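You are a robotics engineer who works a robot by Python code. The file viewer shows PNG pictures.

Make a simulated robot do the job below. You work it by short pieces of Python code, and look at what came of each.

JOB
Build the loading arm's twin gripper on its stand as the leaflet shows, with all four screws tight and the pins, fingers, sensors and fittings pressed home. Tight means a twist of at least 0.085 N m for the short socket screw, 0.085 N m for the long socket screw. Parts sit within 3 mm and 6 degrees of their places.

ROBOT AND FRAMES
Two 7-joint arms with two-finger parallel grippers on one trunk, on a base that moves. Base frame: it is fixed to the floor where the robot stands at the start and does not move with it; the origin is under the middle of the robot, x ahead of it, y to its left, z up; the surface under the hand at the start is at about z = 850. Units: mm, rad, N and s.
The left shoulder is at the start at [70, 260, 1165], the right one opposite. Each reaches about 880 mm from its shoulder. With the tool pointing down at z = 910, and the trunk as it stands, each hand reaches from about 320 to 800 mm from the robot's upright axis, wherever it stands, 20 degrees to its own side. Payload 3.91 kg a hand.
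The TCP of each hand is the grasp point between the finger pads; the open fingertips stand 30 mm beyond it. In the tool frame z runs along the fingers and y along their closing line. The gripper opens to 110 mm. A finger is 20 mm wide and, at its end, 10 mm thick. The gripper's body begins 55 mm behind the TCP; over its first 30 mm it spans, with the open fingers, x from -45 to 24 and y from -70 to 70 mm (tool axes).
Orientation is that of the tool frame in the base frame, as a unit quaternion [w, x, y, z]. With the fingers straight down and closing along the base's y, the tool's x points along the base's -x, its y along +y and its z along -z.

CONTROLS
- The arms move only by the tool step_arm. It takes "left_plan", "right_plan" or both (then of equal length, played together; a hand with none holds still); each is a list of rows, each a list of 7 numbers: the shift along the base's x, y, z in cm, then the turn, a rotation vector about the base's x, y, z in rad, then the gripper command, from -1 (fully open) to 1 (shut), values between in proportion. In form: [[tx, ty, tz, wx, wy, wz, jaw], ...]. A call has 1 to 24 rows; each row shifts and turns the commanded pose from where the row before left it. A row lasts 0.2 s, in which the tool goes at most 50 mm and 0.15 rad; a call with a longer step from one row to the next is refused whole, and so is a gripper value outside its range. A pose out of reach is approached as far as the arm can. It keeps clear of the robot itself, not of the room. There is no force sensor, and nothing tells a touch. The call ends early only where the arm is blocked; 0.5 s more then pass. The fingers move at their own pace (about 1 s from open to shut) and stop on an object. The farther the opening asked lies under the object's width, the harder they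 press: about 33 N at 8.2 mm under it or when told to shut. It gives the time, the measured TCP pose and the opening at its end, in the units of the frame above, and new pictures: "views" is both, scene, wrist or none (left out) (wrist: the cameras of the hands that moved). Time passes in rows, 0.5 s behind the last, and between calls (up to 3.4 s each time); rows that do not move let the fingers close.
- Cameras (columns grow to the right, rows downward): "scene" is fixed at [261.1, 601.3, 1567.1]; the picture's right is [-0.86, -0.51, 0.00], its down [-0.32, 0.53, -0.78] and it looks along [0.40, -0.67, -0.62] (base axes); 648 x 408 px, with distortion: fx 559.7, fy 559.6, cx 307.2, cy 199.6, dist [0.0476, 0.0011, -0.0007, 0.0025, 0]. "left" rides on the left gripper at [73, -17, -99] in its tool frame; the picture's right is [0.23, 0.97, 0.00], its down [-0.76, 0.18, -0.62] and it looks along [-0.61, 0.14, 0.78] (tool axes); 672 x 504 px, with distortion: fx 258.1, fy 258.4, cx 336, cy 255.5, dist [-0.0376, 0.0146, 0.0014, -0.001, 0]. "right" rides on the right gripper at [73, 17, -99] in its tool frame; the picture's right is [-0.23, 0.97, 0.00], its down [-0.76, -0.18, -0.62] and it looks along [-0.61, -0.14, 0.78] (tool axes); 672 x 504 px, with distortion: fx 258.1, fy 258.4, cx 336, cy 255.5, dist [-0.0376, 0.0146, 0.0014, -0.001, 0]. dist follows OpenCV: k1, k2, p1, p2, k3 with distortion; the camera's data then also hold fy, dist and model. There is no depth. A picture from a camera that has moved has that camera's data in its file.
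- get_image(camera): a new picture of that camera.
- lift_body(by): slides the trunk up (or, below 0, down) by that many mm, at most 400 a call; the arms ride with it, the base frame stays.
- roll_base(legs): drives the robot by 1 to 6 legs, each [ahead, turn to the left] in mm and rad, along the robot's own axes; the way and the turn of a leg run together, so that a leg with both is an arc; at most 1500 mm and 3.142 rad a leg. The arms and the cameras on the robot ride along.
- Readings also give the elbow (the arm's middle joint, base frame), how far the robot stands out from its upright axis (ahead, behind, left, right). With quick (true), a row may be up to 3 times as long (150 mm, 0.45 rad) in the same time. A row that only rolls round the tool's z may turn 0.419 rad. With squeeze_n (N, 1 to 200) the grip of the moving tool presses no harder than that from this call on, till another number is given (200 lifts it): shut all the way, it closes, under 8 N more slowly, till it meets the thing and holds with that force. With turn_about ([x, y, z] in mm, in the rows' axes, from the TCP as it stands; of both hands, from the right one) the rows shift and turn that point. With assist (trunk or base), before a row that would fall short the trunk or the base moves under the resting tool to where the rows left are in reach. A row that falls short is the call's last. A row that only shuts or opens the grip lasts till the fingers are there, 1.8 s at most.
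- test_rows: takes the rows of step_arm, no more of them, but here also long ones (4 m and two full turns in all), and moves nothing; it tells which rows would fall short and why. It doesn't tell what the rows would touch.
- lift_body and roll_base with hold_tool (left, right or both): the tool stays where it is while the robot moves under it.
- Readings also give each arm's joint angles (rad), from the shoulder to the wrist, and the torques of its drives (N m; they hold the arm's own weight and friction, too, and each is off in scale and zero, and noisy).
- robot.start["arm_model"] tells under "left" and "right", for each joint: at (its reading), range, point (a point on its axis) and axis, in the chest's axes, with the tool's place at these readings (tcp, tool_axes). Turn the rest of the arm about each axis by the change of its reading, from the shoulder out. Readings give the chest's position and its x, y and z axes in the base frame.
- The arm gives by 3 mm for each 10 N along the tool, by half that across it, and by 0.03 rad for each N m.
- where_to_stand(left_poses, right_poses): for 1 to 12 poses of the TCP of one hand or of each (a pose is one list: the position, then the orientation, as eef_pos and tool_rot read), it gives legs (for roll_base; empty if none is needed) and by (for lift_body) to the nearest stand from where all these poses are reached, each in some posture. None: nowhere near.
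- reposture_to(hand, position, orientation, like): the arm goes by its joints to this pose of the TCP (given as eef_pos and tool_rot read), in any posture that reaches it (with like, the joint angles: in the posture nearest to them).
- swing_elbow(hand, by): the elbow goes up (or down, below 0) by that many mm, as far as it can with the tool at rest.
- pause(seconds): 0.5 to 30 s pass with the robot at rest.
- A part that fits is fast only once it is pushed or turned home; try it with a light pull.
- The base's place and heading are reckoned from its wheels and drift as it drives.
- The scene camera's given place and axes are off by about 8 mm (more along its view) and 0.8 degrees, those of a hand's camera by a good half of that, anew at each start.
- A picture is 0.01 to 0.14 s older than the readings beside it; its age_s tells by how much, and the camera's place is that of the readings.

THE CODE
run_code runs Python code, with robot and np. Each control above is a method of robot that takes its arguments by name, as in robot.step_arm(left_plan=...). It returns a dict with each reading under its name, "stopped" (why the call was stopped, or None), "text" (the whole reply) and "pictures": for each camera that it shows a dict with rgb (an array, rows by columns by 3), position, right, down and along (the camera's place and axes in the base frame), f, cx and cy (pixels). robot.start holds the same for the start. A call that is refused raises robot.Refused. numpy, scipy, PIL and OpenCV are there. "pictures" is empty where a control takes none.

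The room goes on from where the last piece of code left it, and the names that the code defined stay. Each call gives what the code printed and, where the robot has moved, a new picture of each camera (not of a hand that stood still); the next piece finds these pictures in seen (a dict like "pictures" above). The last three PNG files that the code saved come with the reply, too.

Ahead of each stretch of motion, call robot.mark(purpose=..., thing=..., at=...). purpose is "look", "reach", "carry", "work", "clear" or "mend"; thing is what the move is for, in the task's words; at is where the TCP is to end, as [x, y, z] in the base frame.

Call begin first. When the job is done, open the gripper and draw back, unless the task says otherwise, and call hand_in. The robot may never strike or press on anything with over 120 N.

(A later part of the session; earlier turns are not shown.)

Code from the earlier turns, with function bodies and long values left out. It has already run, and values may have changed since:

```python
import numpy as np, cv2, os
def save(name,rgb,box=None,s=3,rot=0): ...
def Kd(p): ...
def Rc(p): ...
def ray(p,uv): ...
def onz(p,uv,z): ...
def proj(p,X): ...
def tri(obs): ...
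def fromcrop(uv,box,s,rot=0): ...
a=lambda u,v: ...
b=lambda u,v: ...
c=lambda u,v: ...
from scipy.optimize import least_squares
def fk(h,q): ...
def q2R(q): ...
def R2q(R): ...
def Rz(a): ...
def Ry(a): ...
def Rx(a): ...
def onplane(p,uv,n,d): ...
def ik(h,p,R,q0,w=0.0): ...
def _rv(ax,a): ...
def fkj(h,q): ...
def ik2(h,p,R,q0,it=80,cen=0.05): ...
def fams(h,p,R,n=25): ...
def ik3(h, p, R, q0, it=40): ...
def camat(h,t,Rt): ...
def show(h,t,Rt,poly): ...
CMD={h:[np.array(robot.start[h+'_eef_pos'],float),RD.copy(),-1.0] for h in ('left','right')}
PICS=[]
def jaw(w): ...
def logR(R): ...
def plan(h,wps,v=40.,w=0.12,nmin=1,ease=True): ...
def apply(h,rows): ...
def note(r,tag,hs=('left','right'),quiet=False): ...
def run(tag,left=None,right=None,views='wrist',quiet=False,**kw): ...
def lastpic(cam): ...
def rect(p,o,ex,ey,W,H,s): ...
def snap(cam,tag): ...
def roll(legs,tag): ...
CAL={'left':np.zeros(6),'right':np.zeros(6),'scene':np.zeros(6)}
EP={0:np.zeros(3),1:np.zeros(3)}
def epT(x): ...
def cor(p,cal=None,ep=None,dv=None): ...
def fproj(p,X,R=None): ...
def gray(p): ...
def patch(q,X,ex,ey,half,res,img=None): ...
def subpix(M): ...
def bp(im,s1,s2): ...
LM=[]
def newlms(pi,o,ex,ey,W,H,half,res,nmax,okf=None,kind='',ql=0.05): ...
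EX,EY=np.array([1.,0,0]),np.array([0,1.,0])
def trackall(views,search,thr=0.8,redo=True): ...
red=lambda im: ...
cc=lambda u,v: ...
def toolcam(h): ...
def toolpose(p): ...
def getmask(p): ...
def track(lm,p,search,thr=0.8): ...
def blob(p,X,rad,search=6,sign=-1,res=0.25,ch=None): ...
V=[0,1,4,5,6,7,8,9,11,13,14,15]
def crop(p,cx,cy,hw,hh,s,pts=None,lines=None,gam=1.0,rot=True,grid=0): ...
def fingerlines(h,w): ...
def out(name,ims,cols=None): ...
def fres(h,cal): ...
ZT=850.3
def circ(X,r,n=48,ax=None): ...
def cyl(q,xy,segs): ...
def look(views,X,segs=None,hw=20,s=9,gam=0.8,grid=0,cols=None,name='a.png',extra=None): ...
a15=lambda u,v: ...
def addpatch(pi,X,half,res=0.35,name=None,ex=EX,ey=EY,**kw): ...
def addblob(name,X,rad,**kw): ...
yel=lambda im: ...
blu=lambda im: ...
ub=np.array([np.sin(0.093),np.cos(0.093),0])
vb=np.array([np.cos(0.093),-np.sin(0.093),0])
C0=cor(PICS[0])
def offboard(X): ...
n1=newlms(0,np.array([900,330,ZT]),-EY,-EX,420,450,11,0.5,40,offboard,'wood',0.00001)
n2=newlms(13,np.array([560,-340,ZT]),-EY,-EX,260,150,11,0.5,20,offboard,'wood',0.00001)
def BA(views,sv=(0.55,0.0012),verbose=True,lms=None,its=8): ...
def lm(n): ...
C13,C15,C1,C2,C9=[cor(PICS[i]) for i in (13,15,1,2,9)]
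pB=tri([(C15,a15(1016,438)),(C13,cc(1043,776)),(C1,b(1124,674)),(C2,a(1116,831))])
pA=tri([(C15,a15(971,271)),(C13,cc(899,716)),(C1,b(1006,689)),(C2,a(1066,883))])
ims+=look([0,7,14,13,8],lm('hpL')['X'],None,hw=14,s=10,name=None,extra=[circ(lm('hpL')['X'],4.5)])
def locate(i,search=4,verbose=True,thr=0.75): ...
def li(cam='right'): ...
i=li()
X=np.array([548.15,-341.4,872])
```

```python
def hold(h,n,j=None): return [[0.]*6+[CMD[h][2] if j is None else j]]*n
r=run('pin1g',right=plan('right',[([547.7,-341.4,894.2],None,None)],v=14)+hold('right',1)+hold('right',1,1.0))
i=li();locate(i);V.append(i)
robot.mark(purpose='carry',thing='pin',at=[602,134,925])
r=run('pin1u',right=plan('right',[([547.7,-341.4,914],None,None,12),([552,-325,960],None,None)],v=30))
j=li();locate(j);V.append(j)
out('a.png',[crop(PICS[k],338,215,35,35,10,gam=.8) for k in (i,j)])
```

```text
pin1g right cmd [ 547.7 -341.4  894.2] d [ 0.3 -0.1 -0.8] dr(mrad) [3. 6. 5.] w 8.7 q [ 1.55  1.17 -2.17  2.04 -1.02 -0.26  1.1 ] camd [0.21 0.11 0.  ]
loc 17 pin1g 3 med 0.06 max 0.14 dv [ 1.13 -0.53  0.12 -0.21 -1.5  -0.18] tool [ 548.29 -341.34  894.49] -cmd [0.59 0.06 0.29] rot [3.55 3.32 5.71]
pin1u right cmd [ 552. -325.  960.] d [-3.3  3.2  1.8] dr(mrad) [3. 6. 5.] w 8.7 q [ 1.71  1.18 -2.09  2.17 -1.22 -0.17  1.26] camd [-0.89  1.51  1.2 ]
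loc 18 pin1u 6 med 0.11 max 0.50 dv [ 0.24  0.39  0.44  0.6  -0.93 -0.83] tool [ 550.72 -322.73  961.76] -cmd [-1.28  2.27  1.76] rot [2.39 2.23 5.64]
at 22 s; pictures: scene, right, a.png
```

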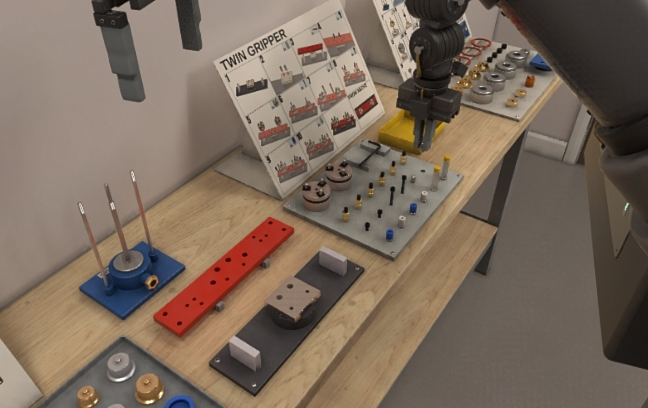

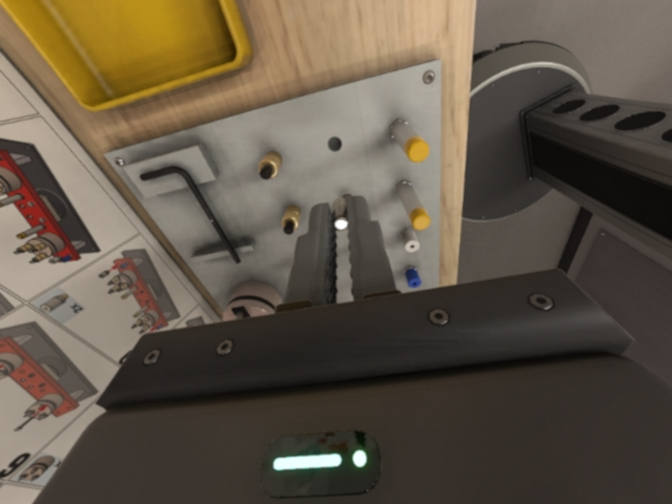

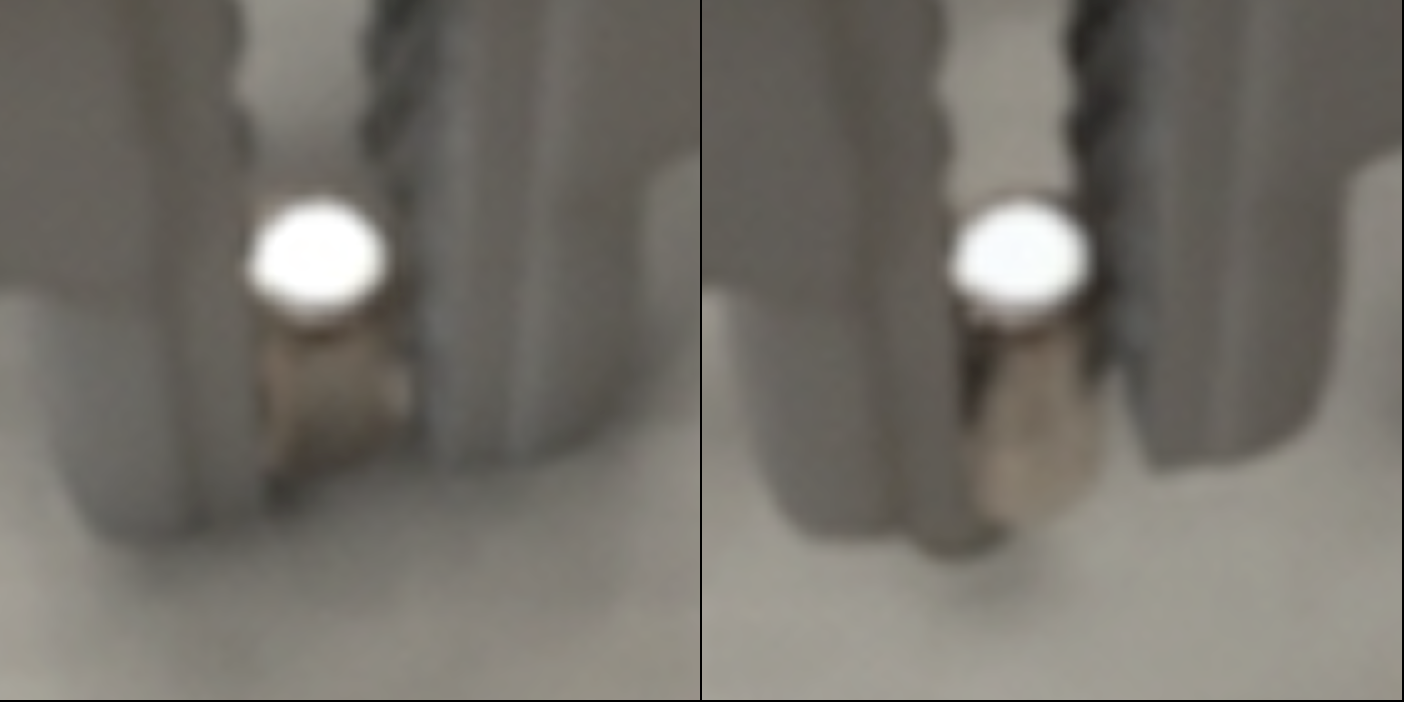

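```python
p=snap('right','pin1u2');k=li();locate(k);print(p['position']-PICS[j]['position'])
def intool(h,uv,z): return onz(toolcam(h),uv,z)
def bright(p,u0,rad=9,thr=0.5):
    g=gray(p);x0,y0=int(u0[0]-rad),int(u0[1]-rad);w=g[y0:y0+2*rad+1,x0:x0+2*rad+1];lo=np.percentile(w,30);w=np.clip((w-lo)/(w.max()-lo)-thr+0.15,0,0.3)
    yy,xx=np.mgrid[:w.shape[0],:w.shape[1]];return np.array([x0+(w*xx).sum()/w.sum(),y0+(w*yy).sum()/w.sum()])
for ii in (i,j,k):
    u=bright(PICS[ii],(341,224));print(u,intool('right',u,21.5),intool('right',u,23))
hb=addblob('holePinB',[548.2,-341.4,857.5],4.7,since=j)
print(onz(cor(PICS[k]),blob(PICS[k],hb['X'],4.7),857.5))
r=run('pin1c',right=plan('right',[([570,-180,995],None,None),([597,85,985],None,None)],v=42))
i=li();locate(i);V.append(i)
```

```text
loc 19 pin1u2 6 med 0.11 max 0.50 dv [ 0.25  0.4   0.44  0.58 -0.92 -0.82] tool [ 550.72 -322.73  961.75] -cmd [-1.28  2.27  1.75] rot [2.37 2.24 5.64]
[0. 0. 0.]
[340.8  223.95] [-0.6  -0.08 21.5 ] [-1.51 -0.26 23.  ]
[340.77 223.96] [-0.6 -0.1 21.5] [-1.51 -0.28 23.  ]
[340.79 223.97] [-0.61 -0.1  21.5 ] [-1.52 -0.27 23.  ]
[ 547.84 -340.98  857.5 ]
pin1c right cmd [597.  85. 985.] d [-0.2  2.3  1.1] dr(mrad) [3. 6. 5.] w 8.7 q [ 1.66  0.04 -1.92  1.57 -1.22  0.1   1.83] camd [2.11 1.51 0.6 ]
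loc 20 pin1c 26 med 0.28 max 0.62 dv [-0.57  1.13  1.42 -2.23 -2.55 -2.08] tool [597.89  87.82 986.99] -cmd [0.89 2.82 1.99] rot [0.49 2.43 5.47]
at 24 s; pictures: scene, right
```

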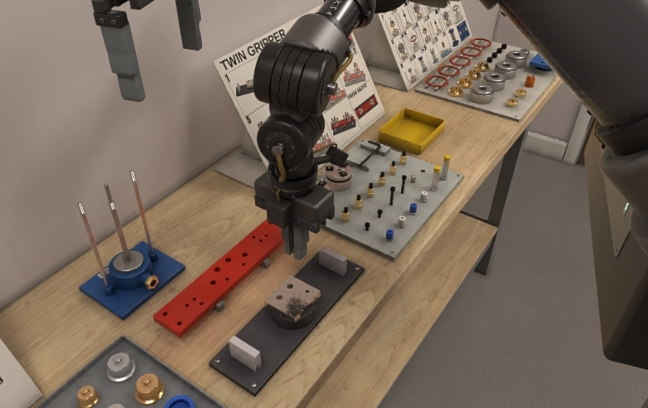

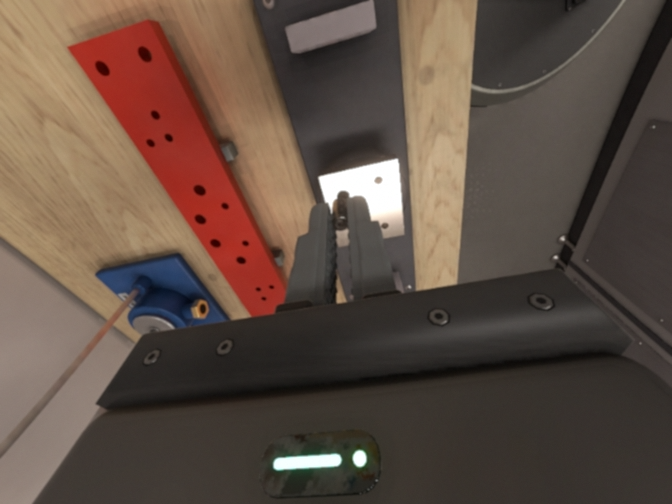

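```python
V.remove(18);V.append(19)
BA(V,verbose=False)
def offb2(X):
    s=(X-[588,122,0]);sv_,su=s@vb,s@ub
    return abs(su)<190 and su>-170 and ((-92<sv_<-62) or (sv_>185 and su<-15 and sv_<270) or (62<sv_<80 and su<-75))
n0=len(LM);print(newlms(20,np.array([900,330,848.3]),-EY,-EX,420,450,9,0.4,30,offb2,'wood',0.00001))
for l in LM[n0:]: l['sig']=0.25;l['iso']=0.04;l['zg']='wood'
trackall(V,3,0.75);BA(V)
for n in ('hpL','hpR','hkL','hkR','holePinB','pL','pR','kL','kR'): print(n,lm(n)['X'],list(lm(n)['obs']))
def marks(i,s=2.2):
    p=PICS[i];return crop(p,336,150,336,150,s,pts=[l['obs'][i] for l in LM if i in l['obs']])
out('a.png',[marks(20),marks(19)],1)
```

```text
8
left [ 4.33 -3.12 13.86 -4.94  3.96 -1.48] sd [0.2  0.21 0.28 1.15 0.98 0.83]
right [-2.46  1.42  3.18  2.79 -1.    1.81] sd [0.15 0.18 0.27 0.9  0.75 0.71]
scene [-2.52 10.63 -7.66 -6.41 -5.33 11.24] sd [1.2  1.04 0.89 0.98 1.12 0.97]
{0: array([-1.32,  3.1 ,  4.34])} {'bar': 876.39, 'body': 895.15, 'wood': 848.23, 'fit': 880.21, 'fl': 894.25}
0 left start 53 med 0.04 max 0.19 [ 0.16 -1.09 -0.52  0.09  0.66  0.8 ]
1 right start 36 med 0.08 max 0.48 [ 1.17  0.55  0.2  -0.87 -2.01  0.56]
4 right leaf1b 26 med 0.02 max 0.09 [-0.34 -0.31 -0.63 -0.59  1.11  0.5 ]
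5 right leaf2 35 med 0.04 max 0.11 [-0.68 -0.92 -0.89  0.17  0.83  0.57]
6 right lift 32 med 0.03 max 0.08 [-1.02  1.23 -0.61 -0.    1.49  0.81]
7 left lift 73 med 0.06 max 0.35 [ 0.56  0.24  0.27 -1.02 -0.33 -0.4 ]
8 scene lift 45 med 0.07 max 0.39 [0. 0. 0. 0. 0. 0.]
9 right repost 9 med 0.08 max 0.19 [ 0.05  0.05  0.22  1.02 -0.25 -0.26]
11 left repost 72 med 0.06 max 0.30 [ 0.08  0.26  0.83 -0.04 -1.42 -0.88]
13 right roll1 43 med 0.08 max 0.31 [ 0.06  0.18  1.32  0.96 -1.07  0.55]
14 left roll1 33 med 0.11 max 0.43 [ 0.08 -0.22 -0.31  0.05  0.38  0.91]
15 right pin1a 12 med 0.04 max 0.30 [-0.14 -0.54 -1.15 -0.56  1.61 -0.37]
16 right pin1b 4 med 0.03 max 0.09 [ 0.62 -0.    0.2   0.09 -0.6  -0.82]
17 right pin1g 3 med 0.03 max 0.07 [ 0.39 -0.69 -0.02 -0.38 -0.48 -0.36]
20 right pin1c 34 med 0.11 max 0.58 [-0.82  0.84  0.87 -0.85 -1.   -0.99]
19 right pin1u2 6 med 0.04 max 0.13 [-0.18  0.38  0.27  0.52  0.24 -0.54]
hpL [601.96 133.77 894.23] [0, 7, 8, 11, 14]
hpR [599.54 106.02 894.26] [0, 7, 8, 11, 14, 13]
hkL [573.82 143.06 894.25] [0, 7, 8, 11, 13, 14]
hkR [570.13 101.42 894.26] [0, 7, 8, 11, 13, 20]
holePinB [ 548.2 -341.4  857.5] [19]
pL [736.36 121.68 876.39] [0, 1, 7, 8, 11, 14, 20]
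pR [733.88  93.84 876.4 ] [0, 1, 7, 8, 11, 14, 20]
kL [708.15 131.25 876.39] [0, 7, 8, 11, 14, 20]
kR [704.47  89.47 876.38] [0, 1, 7, 8, 11, 14, 20]
at 24 s; pictures: a.png
```

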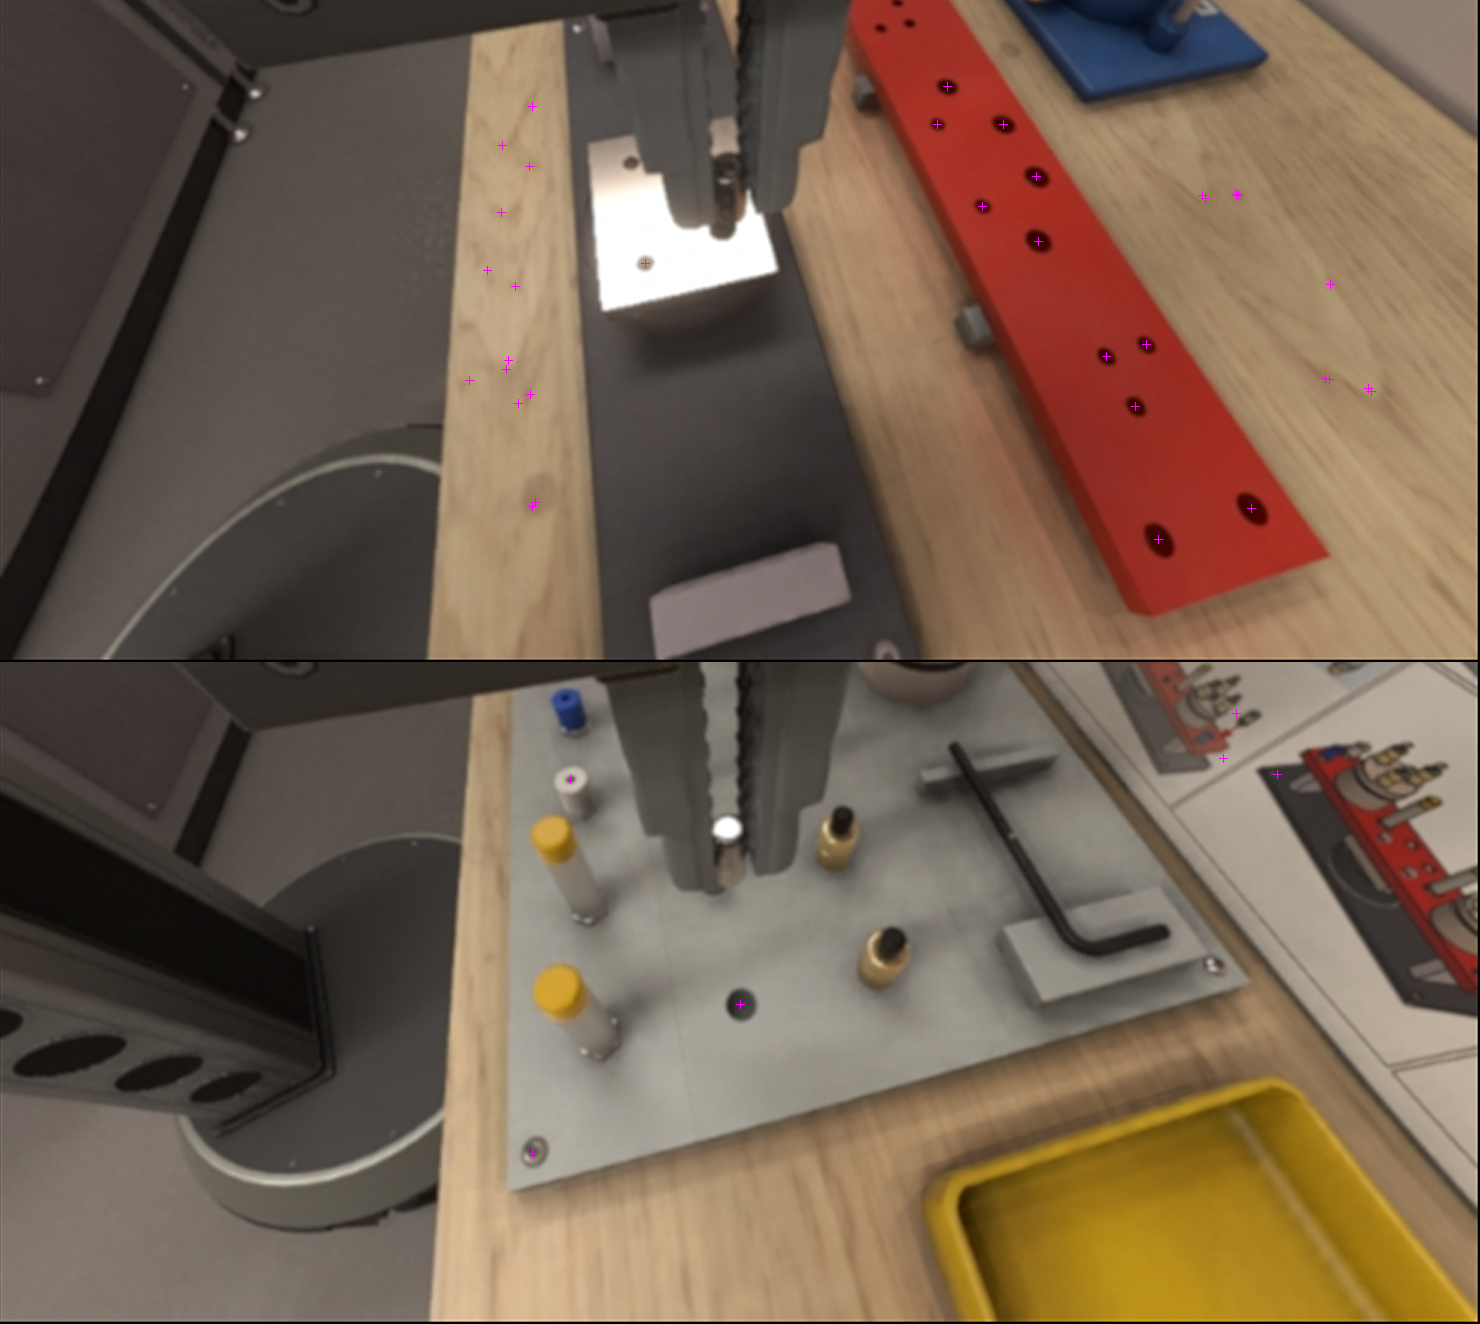

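```python
tc=toolcam('right');print(tc['position'])
u=bright(PICS[19],(341,224));print(intool('right',u,21.5))
for x in (3.1,4.6): print(onplane(tc,(338,197.5),EX,x))
OFF=toolpose(PICS[20])[0]-PICS[20]['cmd']['right'][0];print(OFF)
r=run('pin1d',right=plan('right',[(np.array([602,133.4,958])-OFF,None,None),(np.array([602,133.4,947])-OFF,None,None,12)],v=30))
i=li();t,R=locate(i);V.append(i)
tip=t+R@[-0.4,0,44];print(tip)
ex_=[circ(lm(n)['X'],rr) for n,rr in (('hpL',5),('hpR',5),('hkL',2.8),('hkR',2.8))]+[circ(t+R@[-0.4,0,z],rr) for z,rr in((21.5,3.5),(23,5),(42.5,5),(44,3.5))]
out('a.png',look([i],lm('hpL')['X']+[-8,-5,0],None,hw=50,s=7,name=None,extra=ex_)+look([i],lm('hpL')['X']+[-8,-5,0],None,hw=50,s=7,name=None))
```

```text
[ 70.55  13.9  -97.39]
[-0.64 -0.08 21.5 ]
[ 3.1  -0.54 46.2 ]
[ 4.6  -0.22 43.  ]
[0.42 2.68 1.51]
pin1d right cmd [601.6 130.7 945.5] d [-0.1  2.4  0.3] dr(mrad) [3. 6. 5.] w 8.7 q [ 1.58 -0.09 -1.97  1.33 -1.19  0.1   1.75] camd [2.42 2.69 1.71]
loc 21 pin1d 27 med 0.22 max 2.08 dv [-1.58 -1.38 -0.8  -1.75  0.7  -0.45] tool [601.57 132.29 946.4 ] -cmd [-0.01  1.58  0.91] rot [1.24 4.15 6.25]
[601.42 132.75 902.4 ]
at 26 s; pictures: scene, right, a.png
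```

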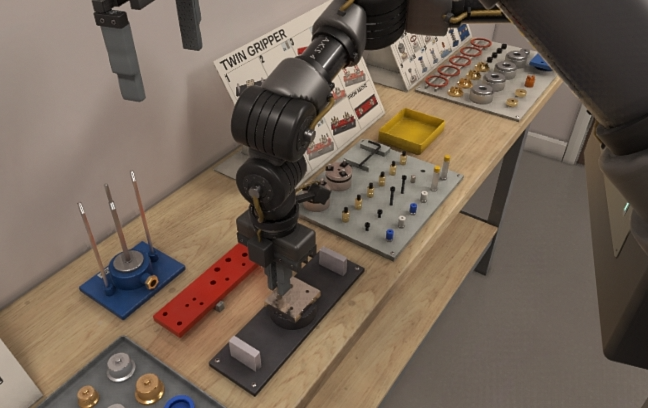

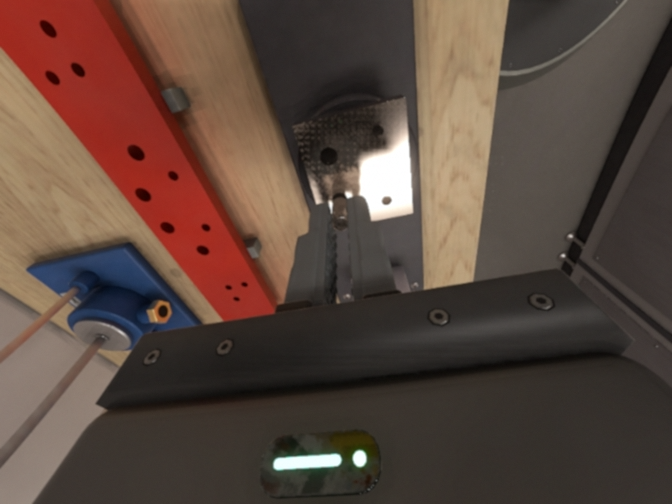

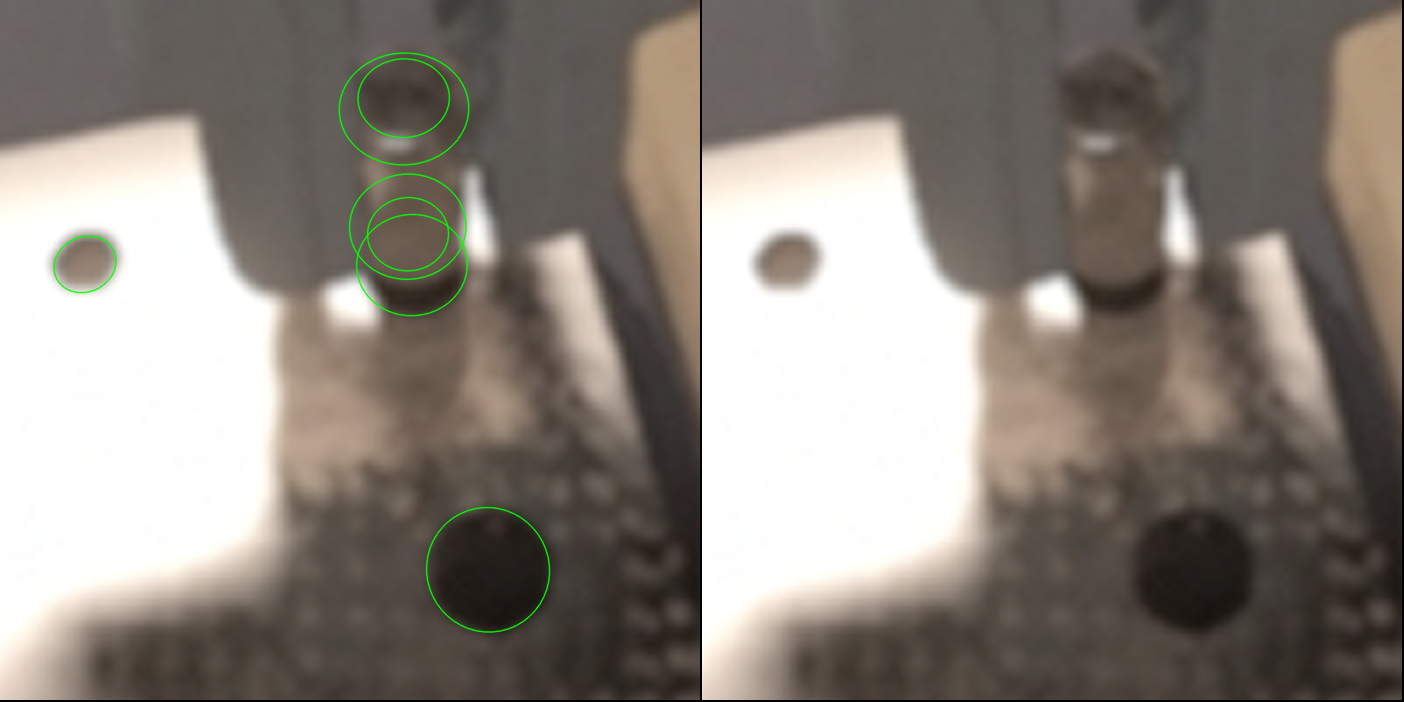

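```python
BA(V,verbose=[20,21]);t,R=toolpose(PICS[21]);tip=t+R@[-0.4,0,44];H=lm('hpL')['X'];print(tip,H,t)
d_=H-tip;p0=CMD['right'][0].copy()
robot.mark(purpose='work',thing='pin',at=[602,133.5,927])
r=run('pin1e',right=plan('right',[(p0+[d_[0],d_[1],d_[2]+2],None,None,7),(p0+[d_[0],d_[1],d_[2]-5],None,None,4)],ease=False))
i=li();t,R=locate(i);print(t+R@[-0.4,0,44],r['right_joint torques'])
def pinview(i,H,hw=40,s=8):
    t,R=toolpose(PICS[i]);ex_=[circ(H,4.9)]+[circ(t+R@[-0.4,0,z],rr) for z,rr in((21.5,3.3),(23,4.5))]
    return look([i],H,None,hw=hw,s=s,name=None,extra=ex_)+look([i],H,None,hw=hw,s=s,name=None)
out('a.png',pinview(i,H))
```

```text
left [ 4.37 -3.18 13.82 -5.67  3.72 -0.96] sd [0.2  0.2  0.28 1.11 0.95 0.81]
right [-2.39  1.41  3.25  2.89 -1.55  2.34] sd [0.15 0.17 0.26 0.8  0.7  0.66]
scene [-3.42 10.04 -8.15 -6.98 -4.95 11.83] sd [1.14 1.02 0.85 0.97 1.08 0.91]
{0: array([-1.11,  3.2 ,  4.17])} {'bar': 876.38, 'body': 895.04, 'wood': 848.21, 'fit': 880.11, 'fl': 894.25}
20 right pin1c 34 med 0.10 max 0.48 [-0.4   1.13  0.96 -0.65 -1.47 -0.92]
21 right pin1d 27 med 0.11 max 1.95 [-1.13 -1.03 -0.74 -1.59  0.18 -0.56]
[601.96 133.12 902.48] [602.54 134.13 894.23] [602.08 132.66 946.48]
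pin1e right cmd [602.2 131.7 932.2] d [-0.2  3.7  1.2] dr(mrad) [6. 5. 7.] w 8.7 q [ 1.55 -0.1  -1.98  1.31 -1.17  0.09  1.73] camd [1.54 2.28 0.96]
loc 22 pin1e 19 med 0.14 max 1.87 dv [ 0.03 -0.46  0.22 -0.95 -1.29 -0.25] tool [602.98 134.14 933.67] -cmd [0.82 2.41 1.43] rot [4.51 2.89 6.53]
[602.89 134.74 889.67] [22.52, 3.13, 4.78, -1.6, -0.33, -0.13, -0.17]
at 27 s; pictures: scene, right, a.png
```

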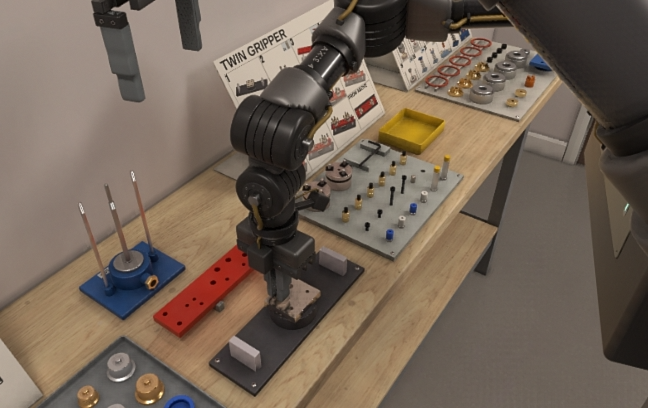

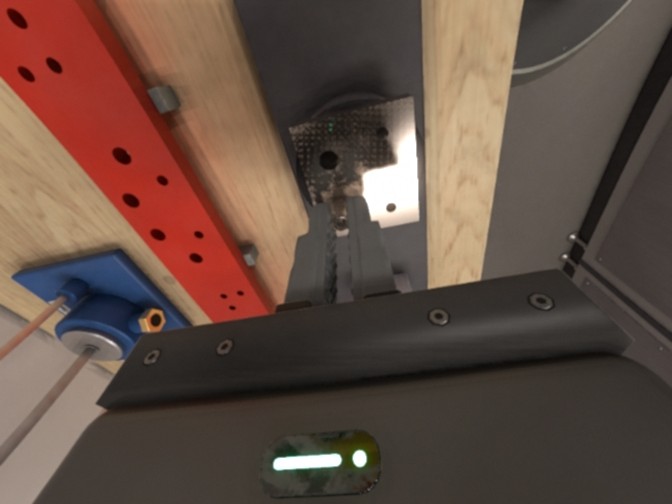

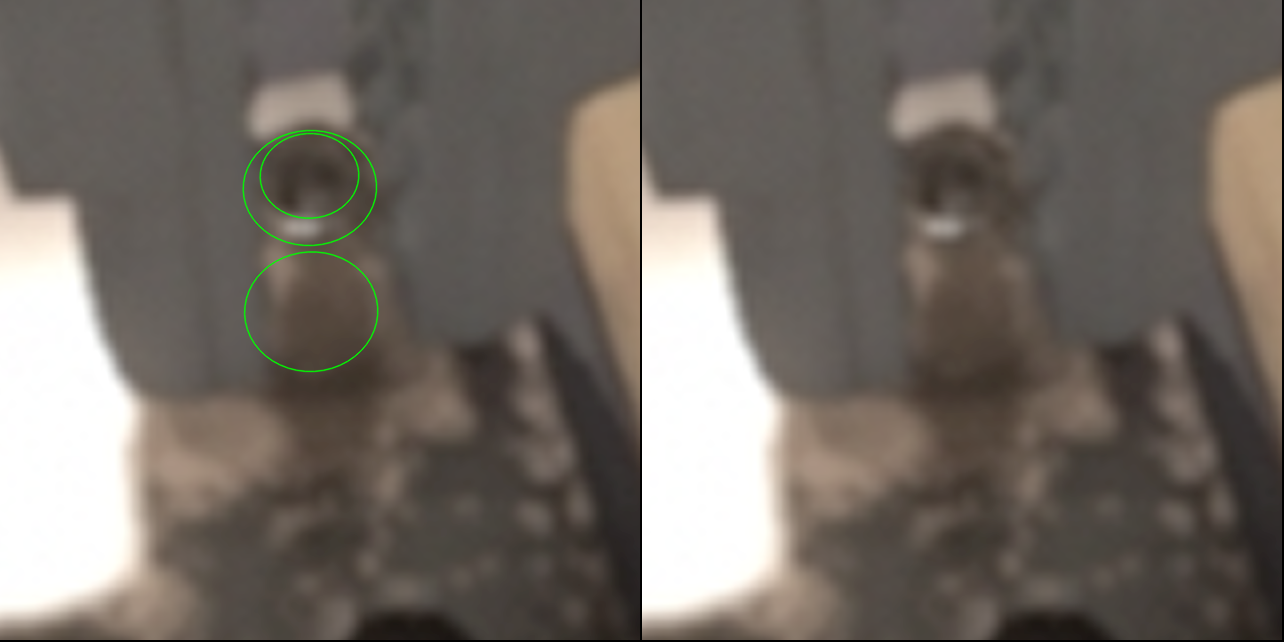

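```python
def rel(tag,d,v=4.,h='right',j=None,loc=True,extra=0,**kw):
    r=run(tag,**{h:plan(h,[(CMD[h][0]+np.array(d,float),None,j)],v=v,ease=False)+hold(h,extra,j)},**kw)
    if loc:
        i=li(h);locate(i)
    print('  torques',r[h+'_joint torques'],'chest z',r['chest position'][2]);return r
r=rel('pin1f',[-0.3,-0.4,-7]);i1=li()
r=rel('pin1h',[0,0,-4]);i2=li()
out('a.png',pinview(i1,H)+pinview(i2,H),2)
```

```text
pin1f right cmd [601.9 131.3 925.2] d [-1.8  2.7  4.8] dr(mrad) [6. 3. 4.] w 8.7 q [ 1.55 -0.1  -1.98  1.3  -1.16  0.08  1.73] camd [0.44 2.68 4.56]
loc 23 pin1f 21 med 0.15 max 2.25 dv [ 0.73 -0.59  0.04 -1.25 -1.08 -0.54] tool [602.71 134.13 930.27] -cmd [0.84 2.8  5.03] rot [ 5.88 -0.71  5.56]
  torques [19.27, 2.84, 3.39, -0.71, -0.41, 0.15, -0.22] chest z 1304.4
pin1h right cmd [601.9 131.3 921.2] d [-1.   2.6  4.3] dr(mrad) [6. 3. 4.] w 8.7 q [ 1.54 -0.1  -1.98  1.29 -1.16  0.08  1.72] camd [0.24 2.08 4.46]
loc 24 pin1h 19 med 0.19 max 1.21 dv [ 0.92  0.04  0.48 -1.21 -0.69 -0.43] tool [602.69 134.13 926.6 ] -cmd [0.82 2.81 5.36] rot [ 5.65 -0.63  5.52]
  torques [19.39, 3.48, 3.19, -0.07, -0.43, -0.02, -0.17] chest z 1304.3
at 28 s; pictures: scene, right, a.png
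```

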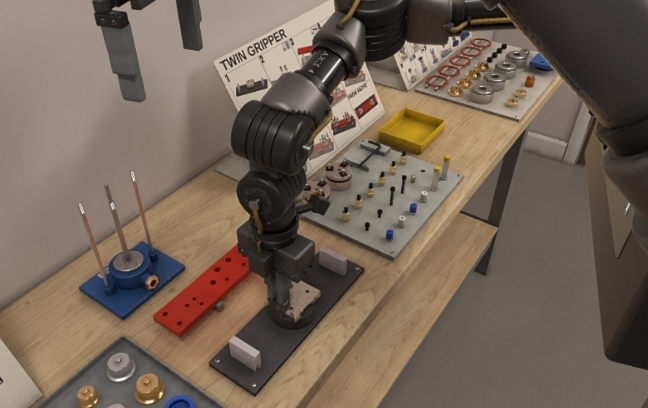

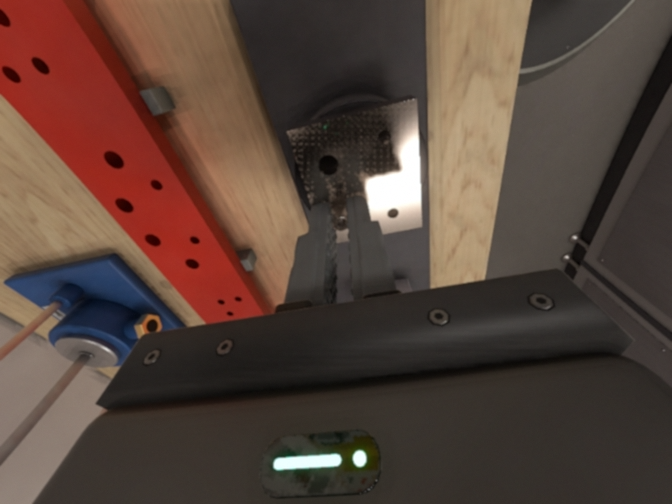

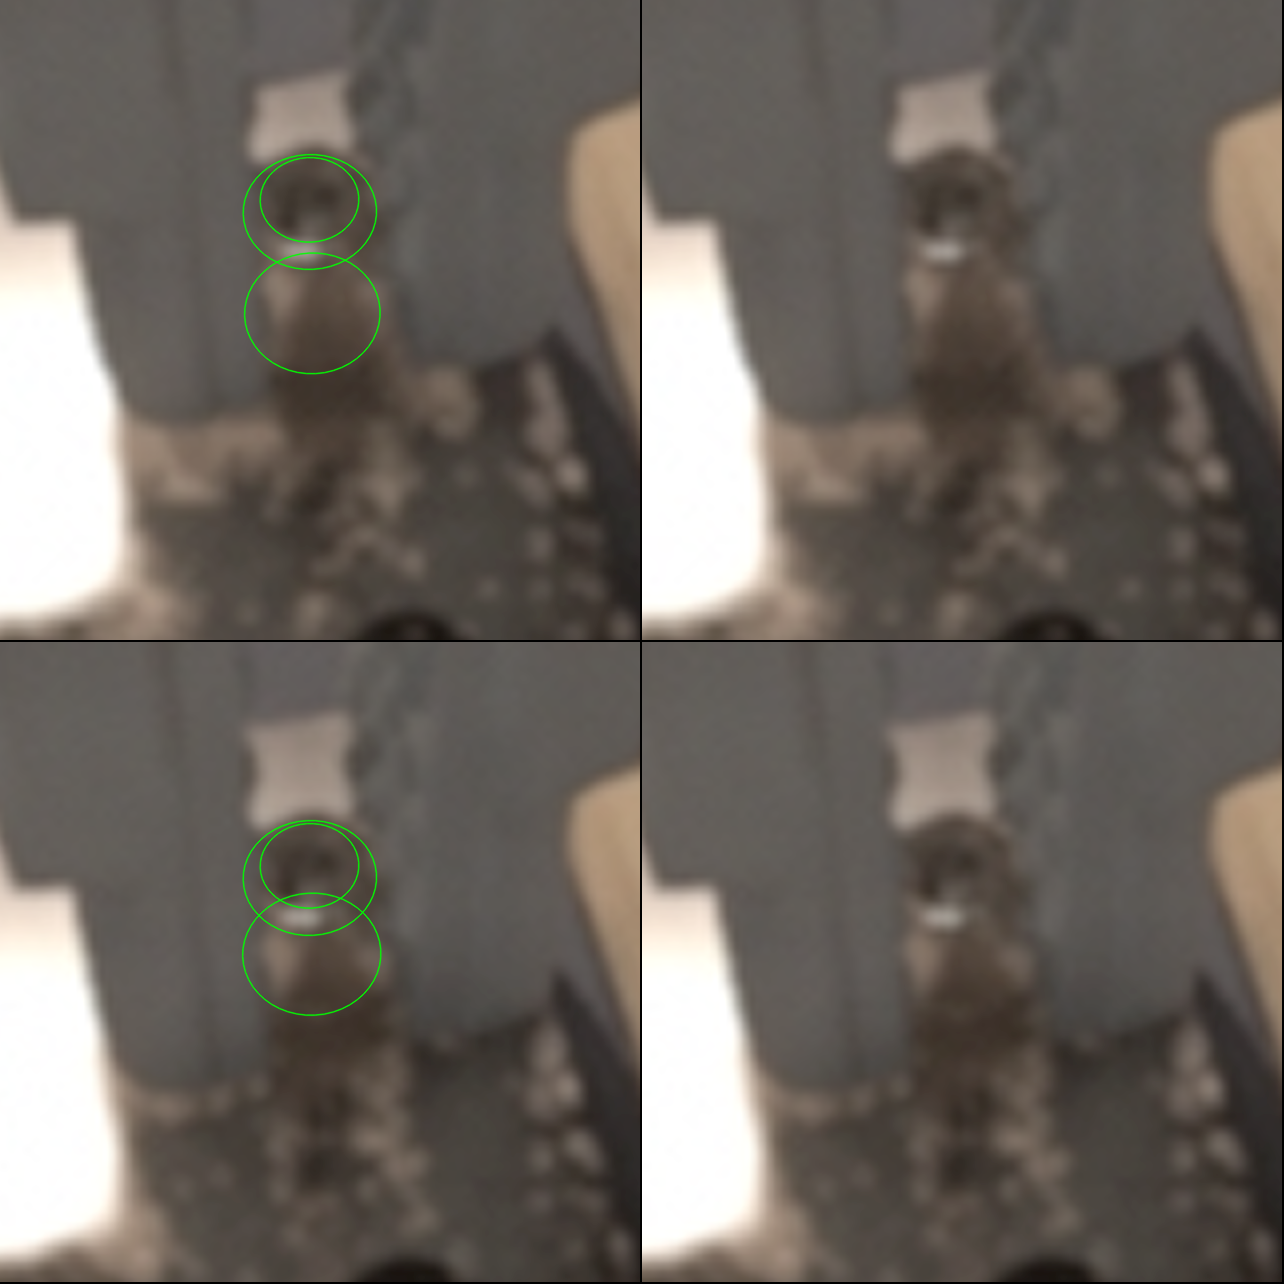

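```python
r=rel('pin1i',[0,0,-5]);i1=li()
out('a.png',pinview(i1,H),2)
```

```text
pin1i right cmd [601.9 131.3 916.2] d [-1.   2.6  9.2] dr(mrad) [1. 1. 4.] w 8.7 q [ 1.54 -0.1  -1.98  1.29 -1.16  0.08  1.72] camd [0.04 4.58 9.86]
loc 25 pin1i 20 med 0.23 max 2.07 dv [ 0.48 -1.9   0.14 -1.51  0.57 -0.71] tool [602.43 134.37 926.51] -cmd [ 0.57  3.04 10.27] rot [ 2.47 -4.04  4.91]
  torques [13.58, 2.56, 1.0, -0.01, -0.13, 0.24, -0.26] chest z 1304.8
at 29 s; pictures: scene, a.png
```

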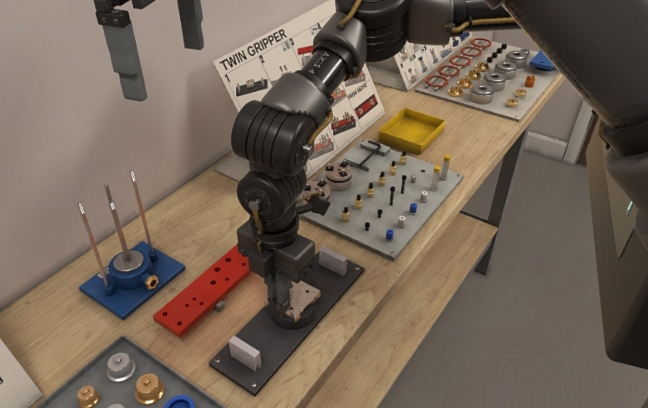

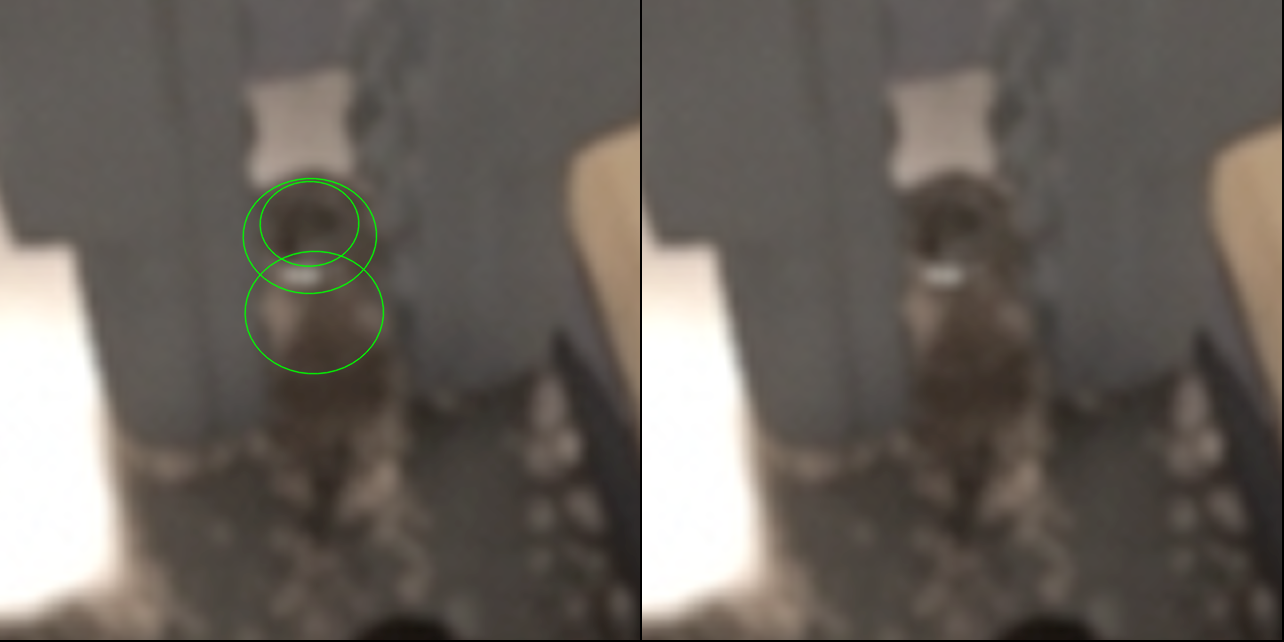

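```python
r=rel('pin1j',[0.2,0.5,10.8],v=6);i1=li()
```

```text
pin1j right cmd [602.1 131.8 927. ] d [-1.1  2.1 -1.5] dr(mrad) [3. 6. 4.] w 8.7 q [ 1.54 -0.1  -1.98  1.3  -1.17  0.08  1.73] camd [ 2.04  2.88 -2.44]
loc 26 pin1j 19 med 0.19 max 1.38 dv [-0.74 -1.04  1.71 -0.67  0.89 -0.54] tool [602.77 134.22 926.57] -cmd [ 0.71  2.4  -0.47] rot [4.1  1.42 6.32]
  torques [24.34, 4.85, 5.29, -1.22, -0.87, -0.05, -0.26] chest z 1304.4
at 29 s; pictures: scene
```

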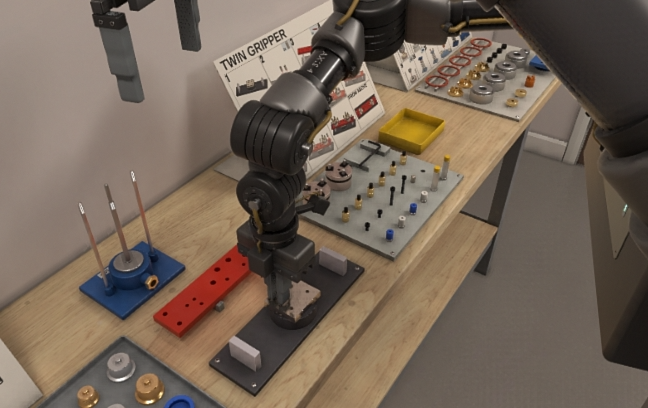

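```python
robot.mark(purpose='clear',thing='pin',at=[602,130,960])
r=run('pin1r',right=hold('right',1,jaw(24))+plan('right',[([602,131.8,950],None,jaw(24))],v=24),views='wrist')
i=li();locate(i);V.append(i)
out('a.png',look([i],H+[0,0,5],[(4.5,894.25,905)],hw=40,s=8,name=None)+look([i],H+[0,0,5],None,hw=40,s=8,name=None))
robot.mark(purpose='reach',thing='pin',at=[552,-295,895])
r=run('pin2a',right=plan('right',[([597,90,972],None,None),([557,-260,968],None,None),([551.8,-296.5,940],None,None),([551.8,-296.5,915],None,None,22)],v=44))
i=li();t,R=locate(i);V.append(i)
X=np.array([552.2,-295.2,873])
out('b.png',look([i],X-[0,0,7],[(4.5,857.5,871.5),(3.3,872.9,873)],hw=30,s=12,name=None)+look([i],X-[0,0,7],None,hw=30,s=12,name=None))
```

```text
pin1r right cmd [602.  131.8 950. ] d [-0.8  0.6 -0.4] dr(mrad) [ 6.  3. -3.] w 23.5 q [ 1.58 -0.09 -1.97  1.34 -1.18  0.1   1.76] camd [-0.59  0.61 -0.2 ]
loc 27 pin1r 27 med 0.15 max 2.16 dv [ 0.89 -0.53  0.25 -0.57  0.31 -0.18] tool [602.28 132.27 950.34] -cmd [0.28 0.47 0.34] rot [ 4.51  1.56 -2.03]
pin2a right cmd [ 551.8 -296.5  915. ] d [-4.4 -0.3  0.6] dr(mrad) [ 2.  4. -3.] w 23.5 q [ 1.57  1.07 -2.12  2.11 -1.09 -0.27  1.29] camd [-3.99  0.31  0.1 ]
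loc 28 pin2a 1 med 0.05 max 0.05 dv [ 0.44 -0.61  0.44 -0.13 -0.74 -0.9 ] tool [ 548.47 -296.82  915.58] -cmd [-3.33 -0.32  0.58] rot [ 0.48 -0.29 -2.73]
at 34 s; pictures: scene, right, a.png, b.png
```

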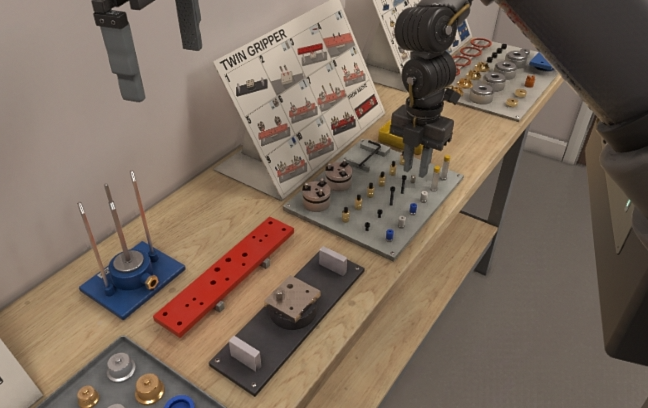

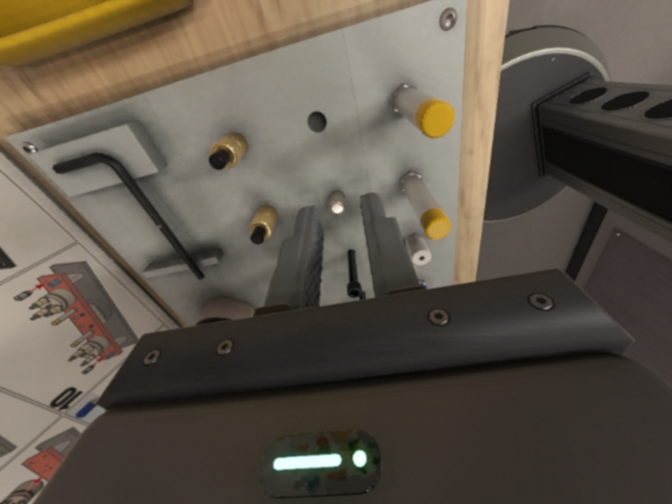

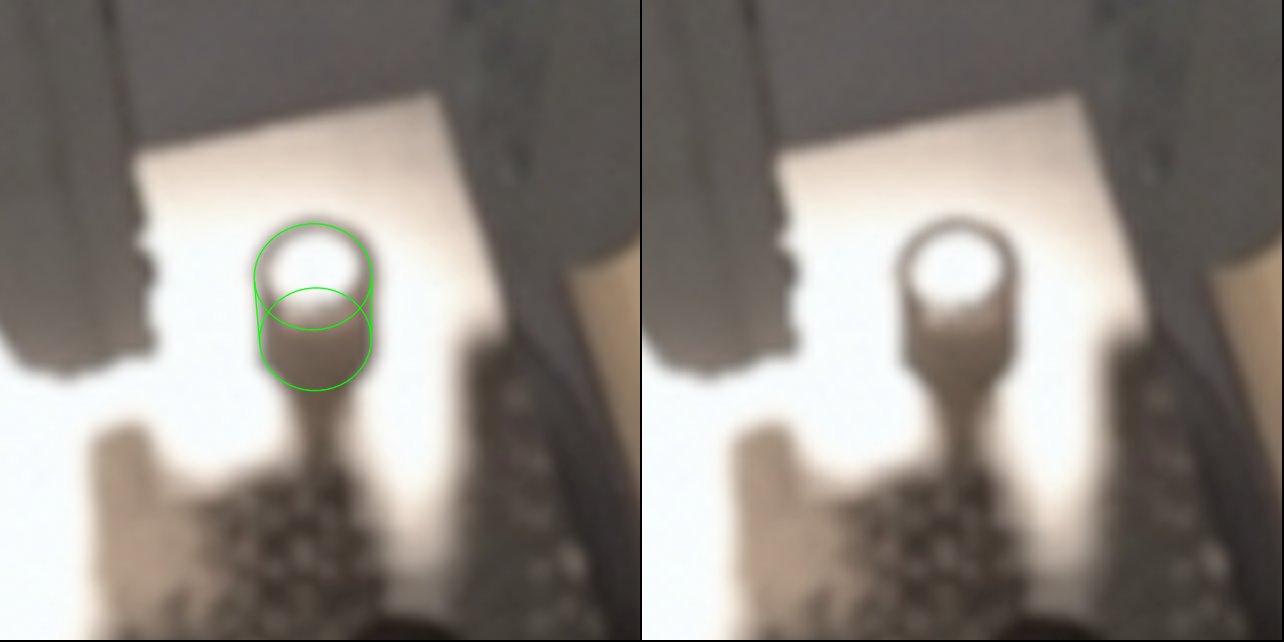

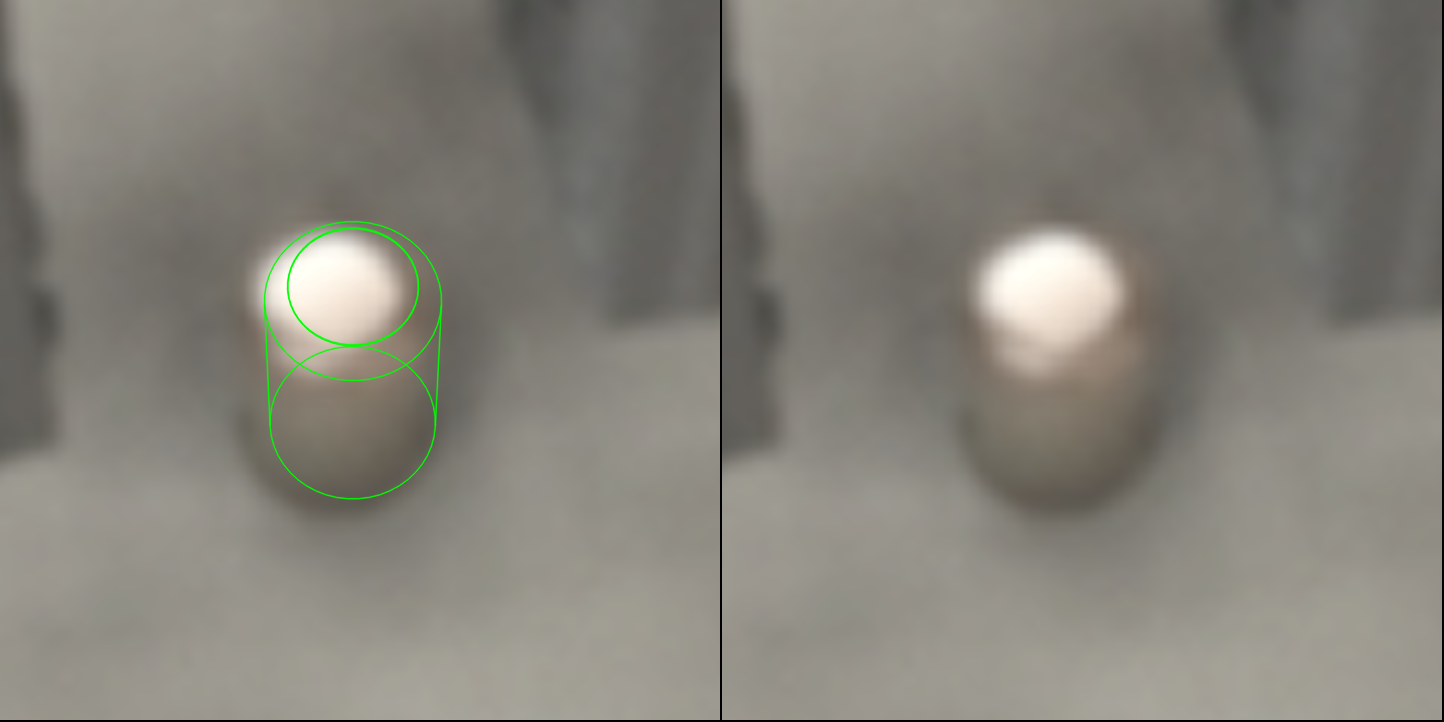

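```python
def uncrop(i,X,hw,s,u,v,rot=True):
    q=cor(PICS[i]);c_=fproj(q,np.array(X,float))[0];x0,y0=int(c_[0]-hw),int(c_[1]-hw)
    return fromcrop((u,v),(x0,y0,x0+2*hw,y0+2*hw),s,2 if rot else 0)
addblob('senB',[500.3,-337.5,912],6.7,sign=1,ch=yel,sig=0.3,search=4);addblob('senA',np.array([500.3,-337.5,912])+46*ub,6.7,sign=1,ch=yel,sig=0.3,search=4)
for l in LM[-2:]+[lm('holePinB')]:
    for k in V:
        if PICS[k]['cam']=='right' and k>=l.get('since',0):
            u=blob(PICS[k],l['X'],l['rad'],4,l.get('sign',-1),ch=l.get('ch'))
            if u is not None: l['obs'][k]=u
BA(V,verbose=[28]);print([(n,lm(n)['X'],list(lm(n)['obs'])) for n in('senA','senB','holePinB')])
t,R=toolpose(PICS[28]);print(t)
Xp=lm('holePinB')['X']+46*ub;print(Xp)
d_=np.r_[Xp[:2]-0.4*ub[:2],894.5]-t;print(d_)
p0=CMD['right'][0].copy()
r=run('pin2g',right=plan('right',[(p0+[d_[0],d_[1],-10],None,None),(p0+d_,None,None)],v=10,ease=False)+hold('right',1)+hold('right',1,1.0))
i=li();locate(i);V.append(i)
robot.mark(purpose='carry',thing='pin',at=[600,106,926])
p0=CMD['right'][0].copy()
r=run('pin2u',right=plan('right',[(p0+[0,0,18],None,None,12),(p0+[4,25,70],None,None,35),([594,60,975],None,None),([599.5,104.5,958],None,None,30),([599.5,104.5,946],None,None,12)],v=44))
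j=li();t,R=locate(j);V.append(j);H=lm('hpR')['X'];print(t+R@[-0.4,0,43.5],H)
out('a.png',[crop(PICS[i],338,215,40,40,8,gam=.8),crop(PICS[17],338,215,40,40,8,gam=.8)]+pinview(j,H),2)
```

```text
left [ 4.36 -3.15 13.82 -5.43  3.77 -0.88] sd [0.19 0.2  0.28 1.09 0.94 0.8 ]
right [-2.37  1.47  3.2   3.3  -1.64  2.25] sd [0.14 0.16 0.26 0.75 0.66 0.62]
scene [-3.16  9.95 -8.3  -7.19 -5.04 11.76] sd [1.11 1.02 0.83 0.96 1.06 0.87]
{0: array([-1.25,  3.29,  4.3 ])} {'bar': 876.42, 'body': 895.02, 'wood': 848.28, 'fit': 880.12, 'fl': 894.17}
28 right pin2a 3 med 0.09 max 0.17 [ 0.67 -0.58  0.24 -0.12 -0.65 -0.08]
[('senA', array([ 504.04, -291.48,  911.95]), [1, 9, 13, 19]), ('senB', array([ 499.95, -337.26,  911.37]), [1, 9, 15, 17, 19, 28]), ('holePinB', array([ 546.62, -341.77,  859.88]), [19, 28])]
[ 548.63 -296.77  915.37]
[ 550.9  -295.97  859.88]
[  2.23   0.4  -20.87]
pin2g right cmd [ 554.  -296.1  894.1] d [-2.6  1.   0.9] dr(mrad) [-1.  7. -2.] w 8.6 q [ 1.51  1.04 -2.12  2.06 -1.04 -0.29  1.25] camd [-1.63 -0.3   1.47]
loc 29 pin2g 3 med 0.21 max 1.28 dv [ 0.16  0.87 -1.61  0.11  0.48 -0.49] tool [ 552.15 -295.37  894.01] -cmd [-1.88  0.73 -0.12] rot [ 1.85  5.07 -1.17]
pin2u right cmd [599.5 104.5 946. ] d [-1.6  2.1  1.1] dr(mrad) [ 0.  3. -2.] w 8.6 q [ 1.58 -0.02 -1.96  1.45 -1.18  0.06  1.79] camd [-0.59  2.01 -0.1 ]
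loc 30 pin2u 25 med 0.11 max 1.36 dv [-0.04 -0.44  0.84 -0.45 -1.35 -0.13] tool [598.94 106.04 946.74] -cmd [-0.56  1.54  0.74] rot [ 0.09  0.12 -1.37]
[598.98 106.44 903.24] [599.97 105.77 894.14]
at 39 s; pictures: scene, right, a.png
```

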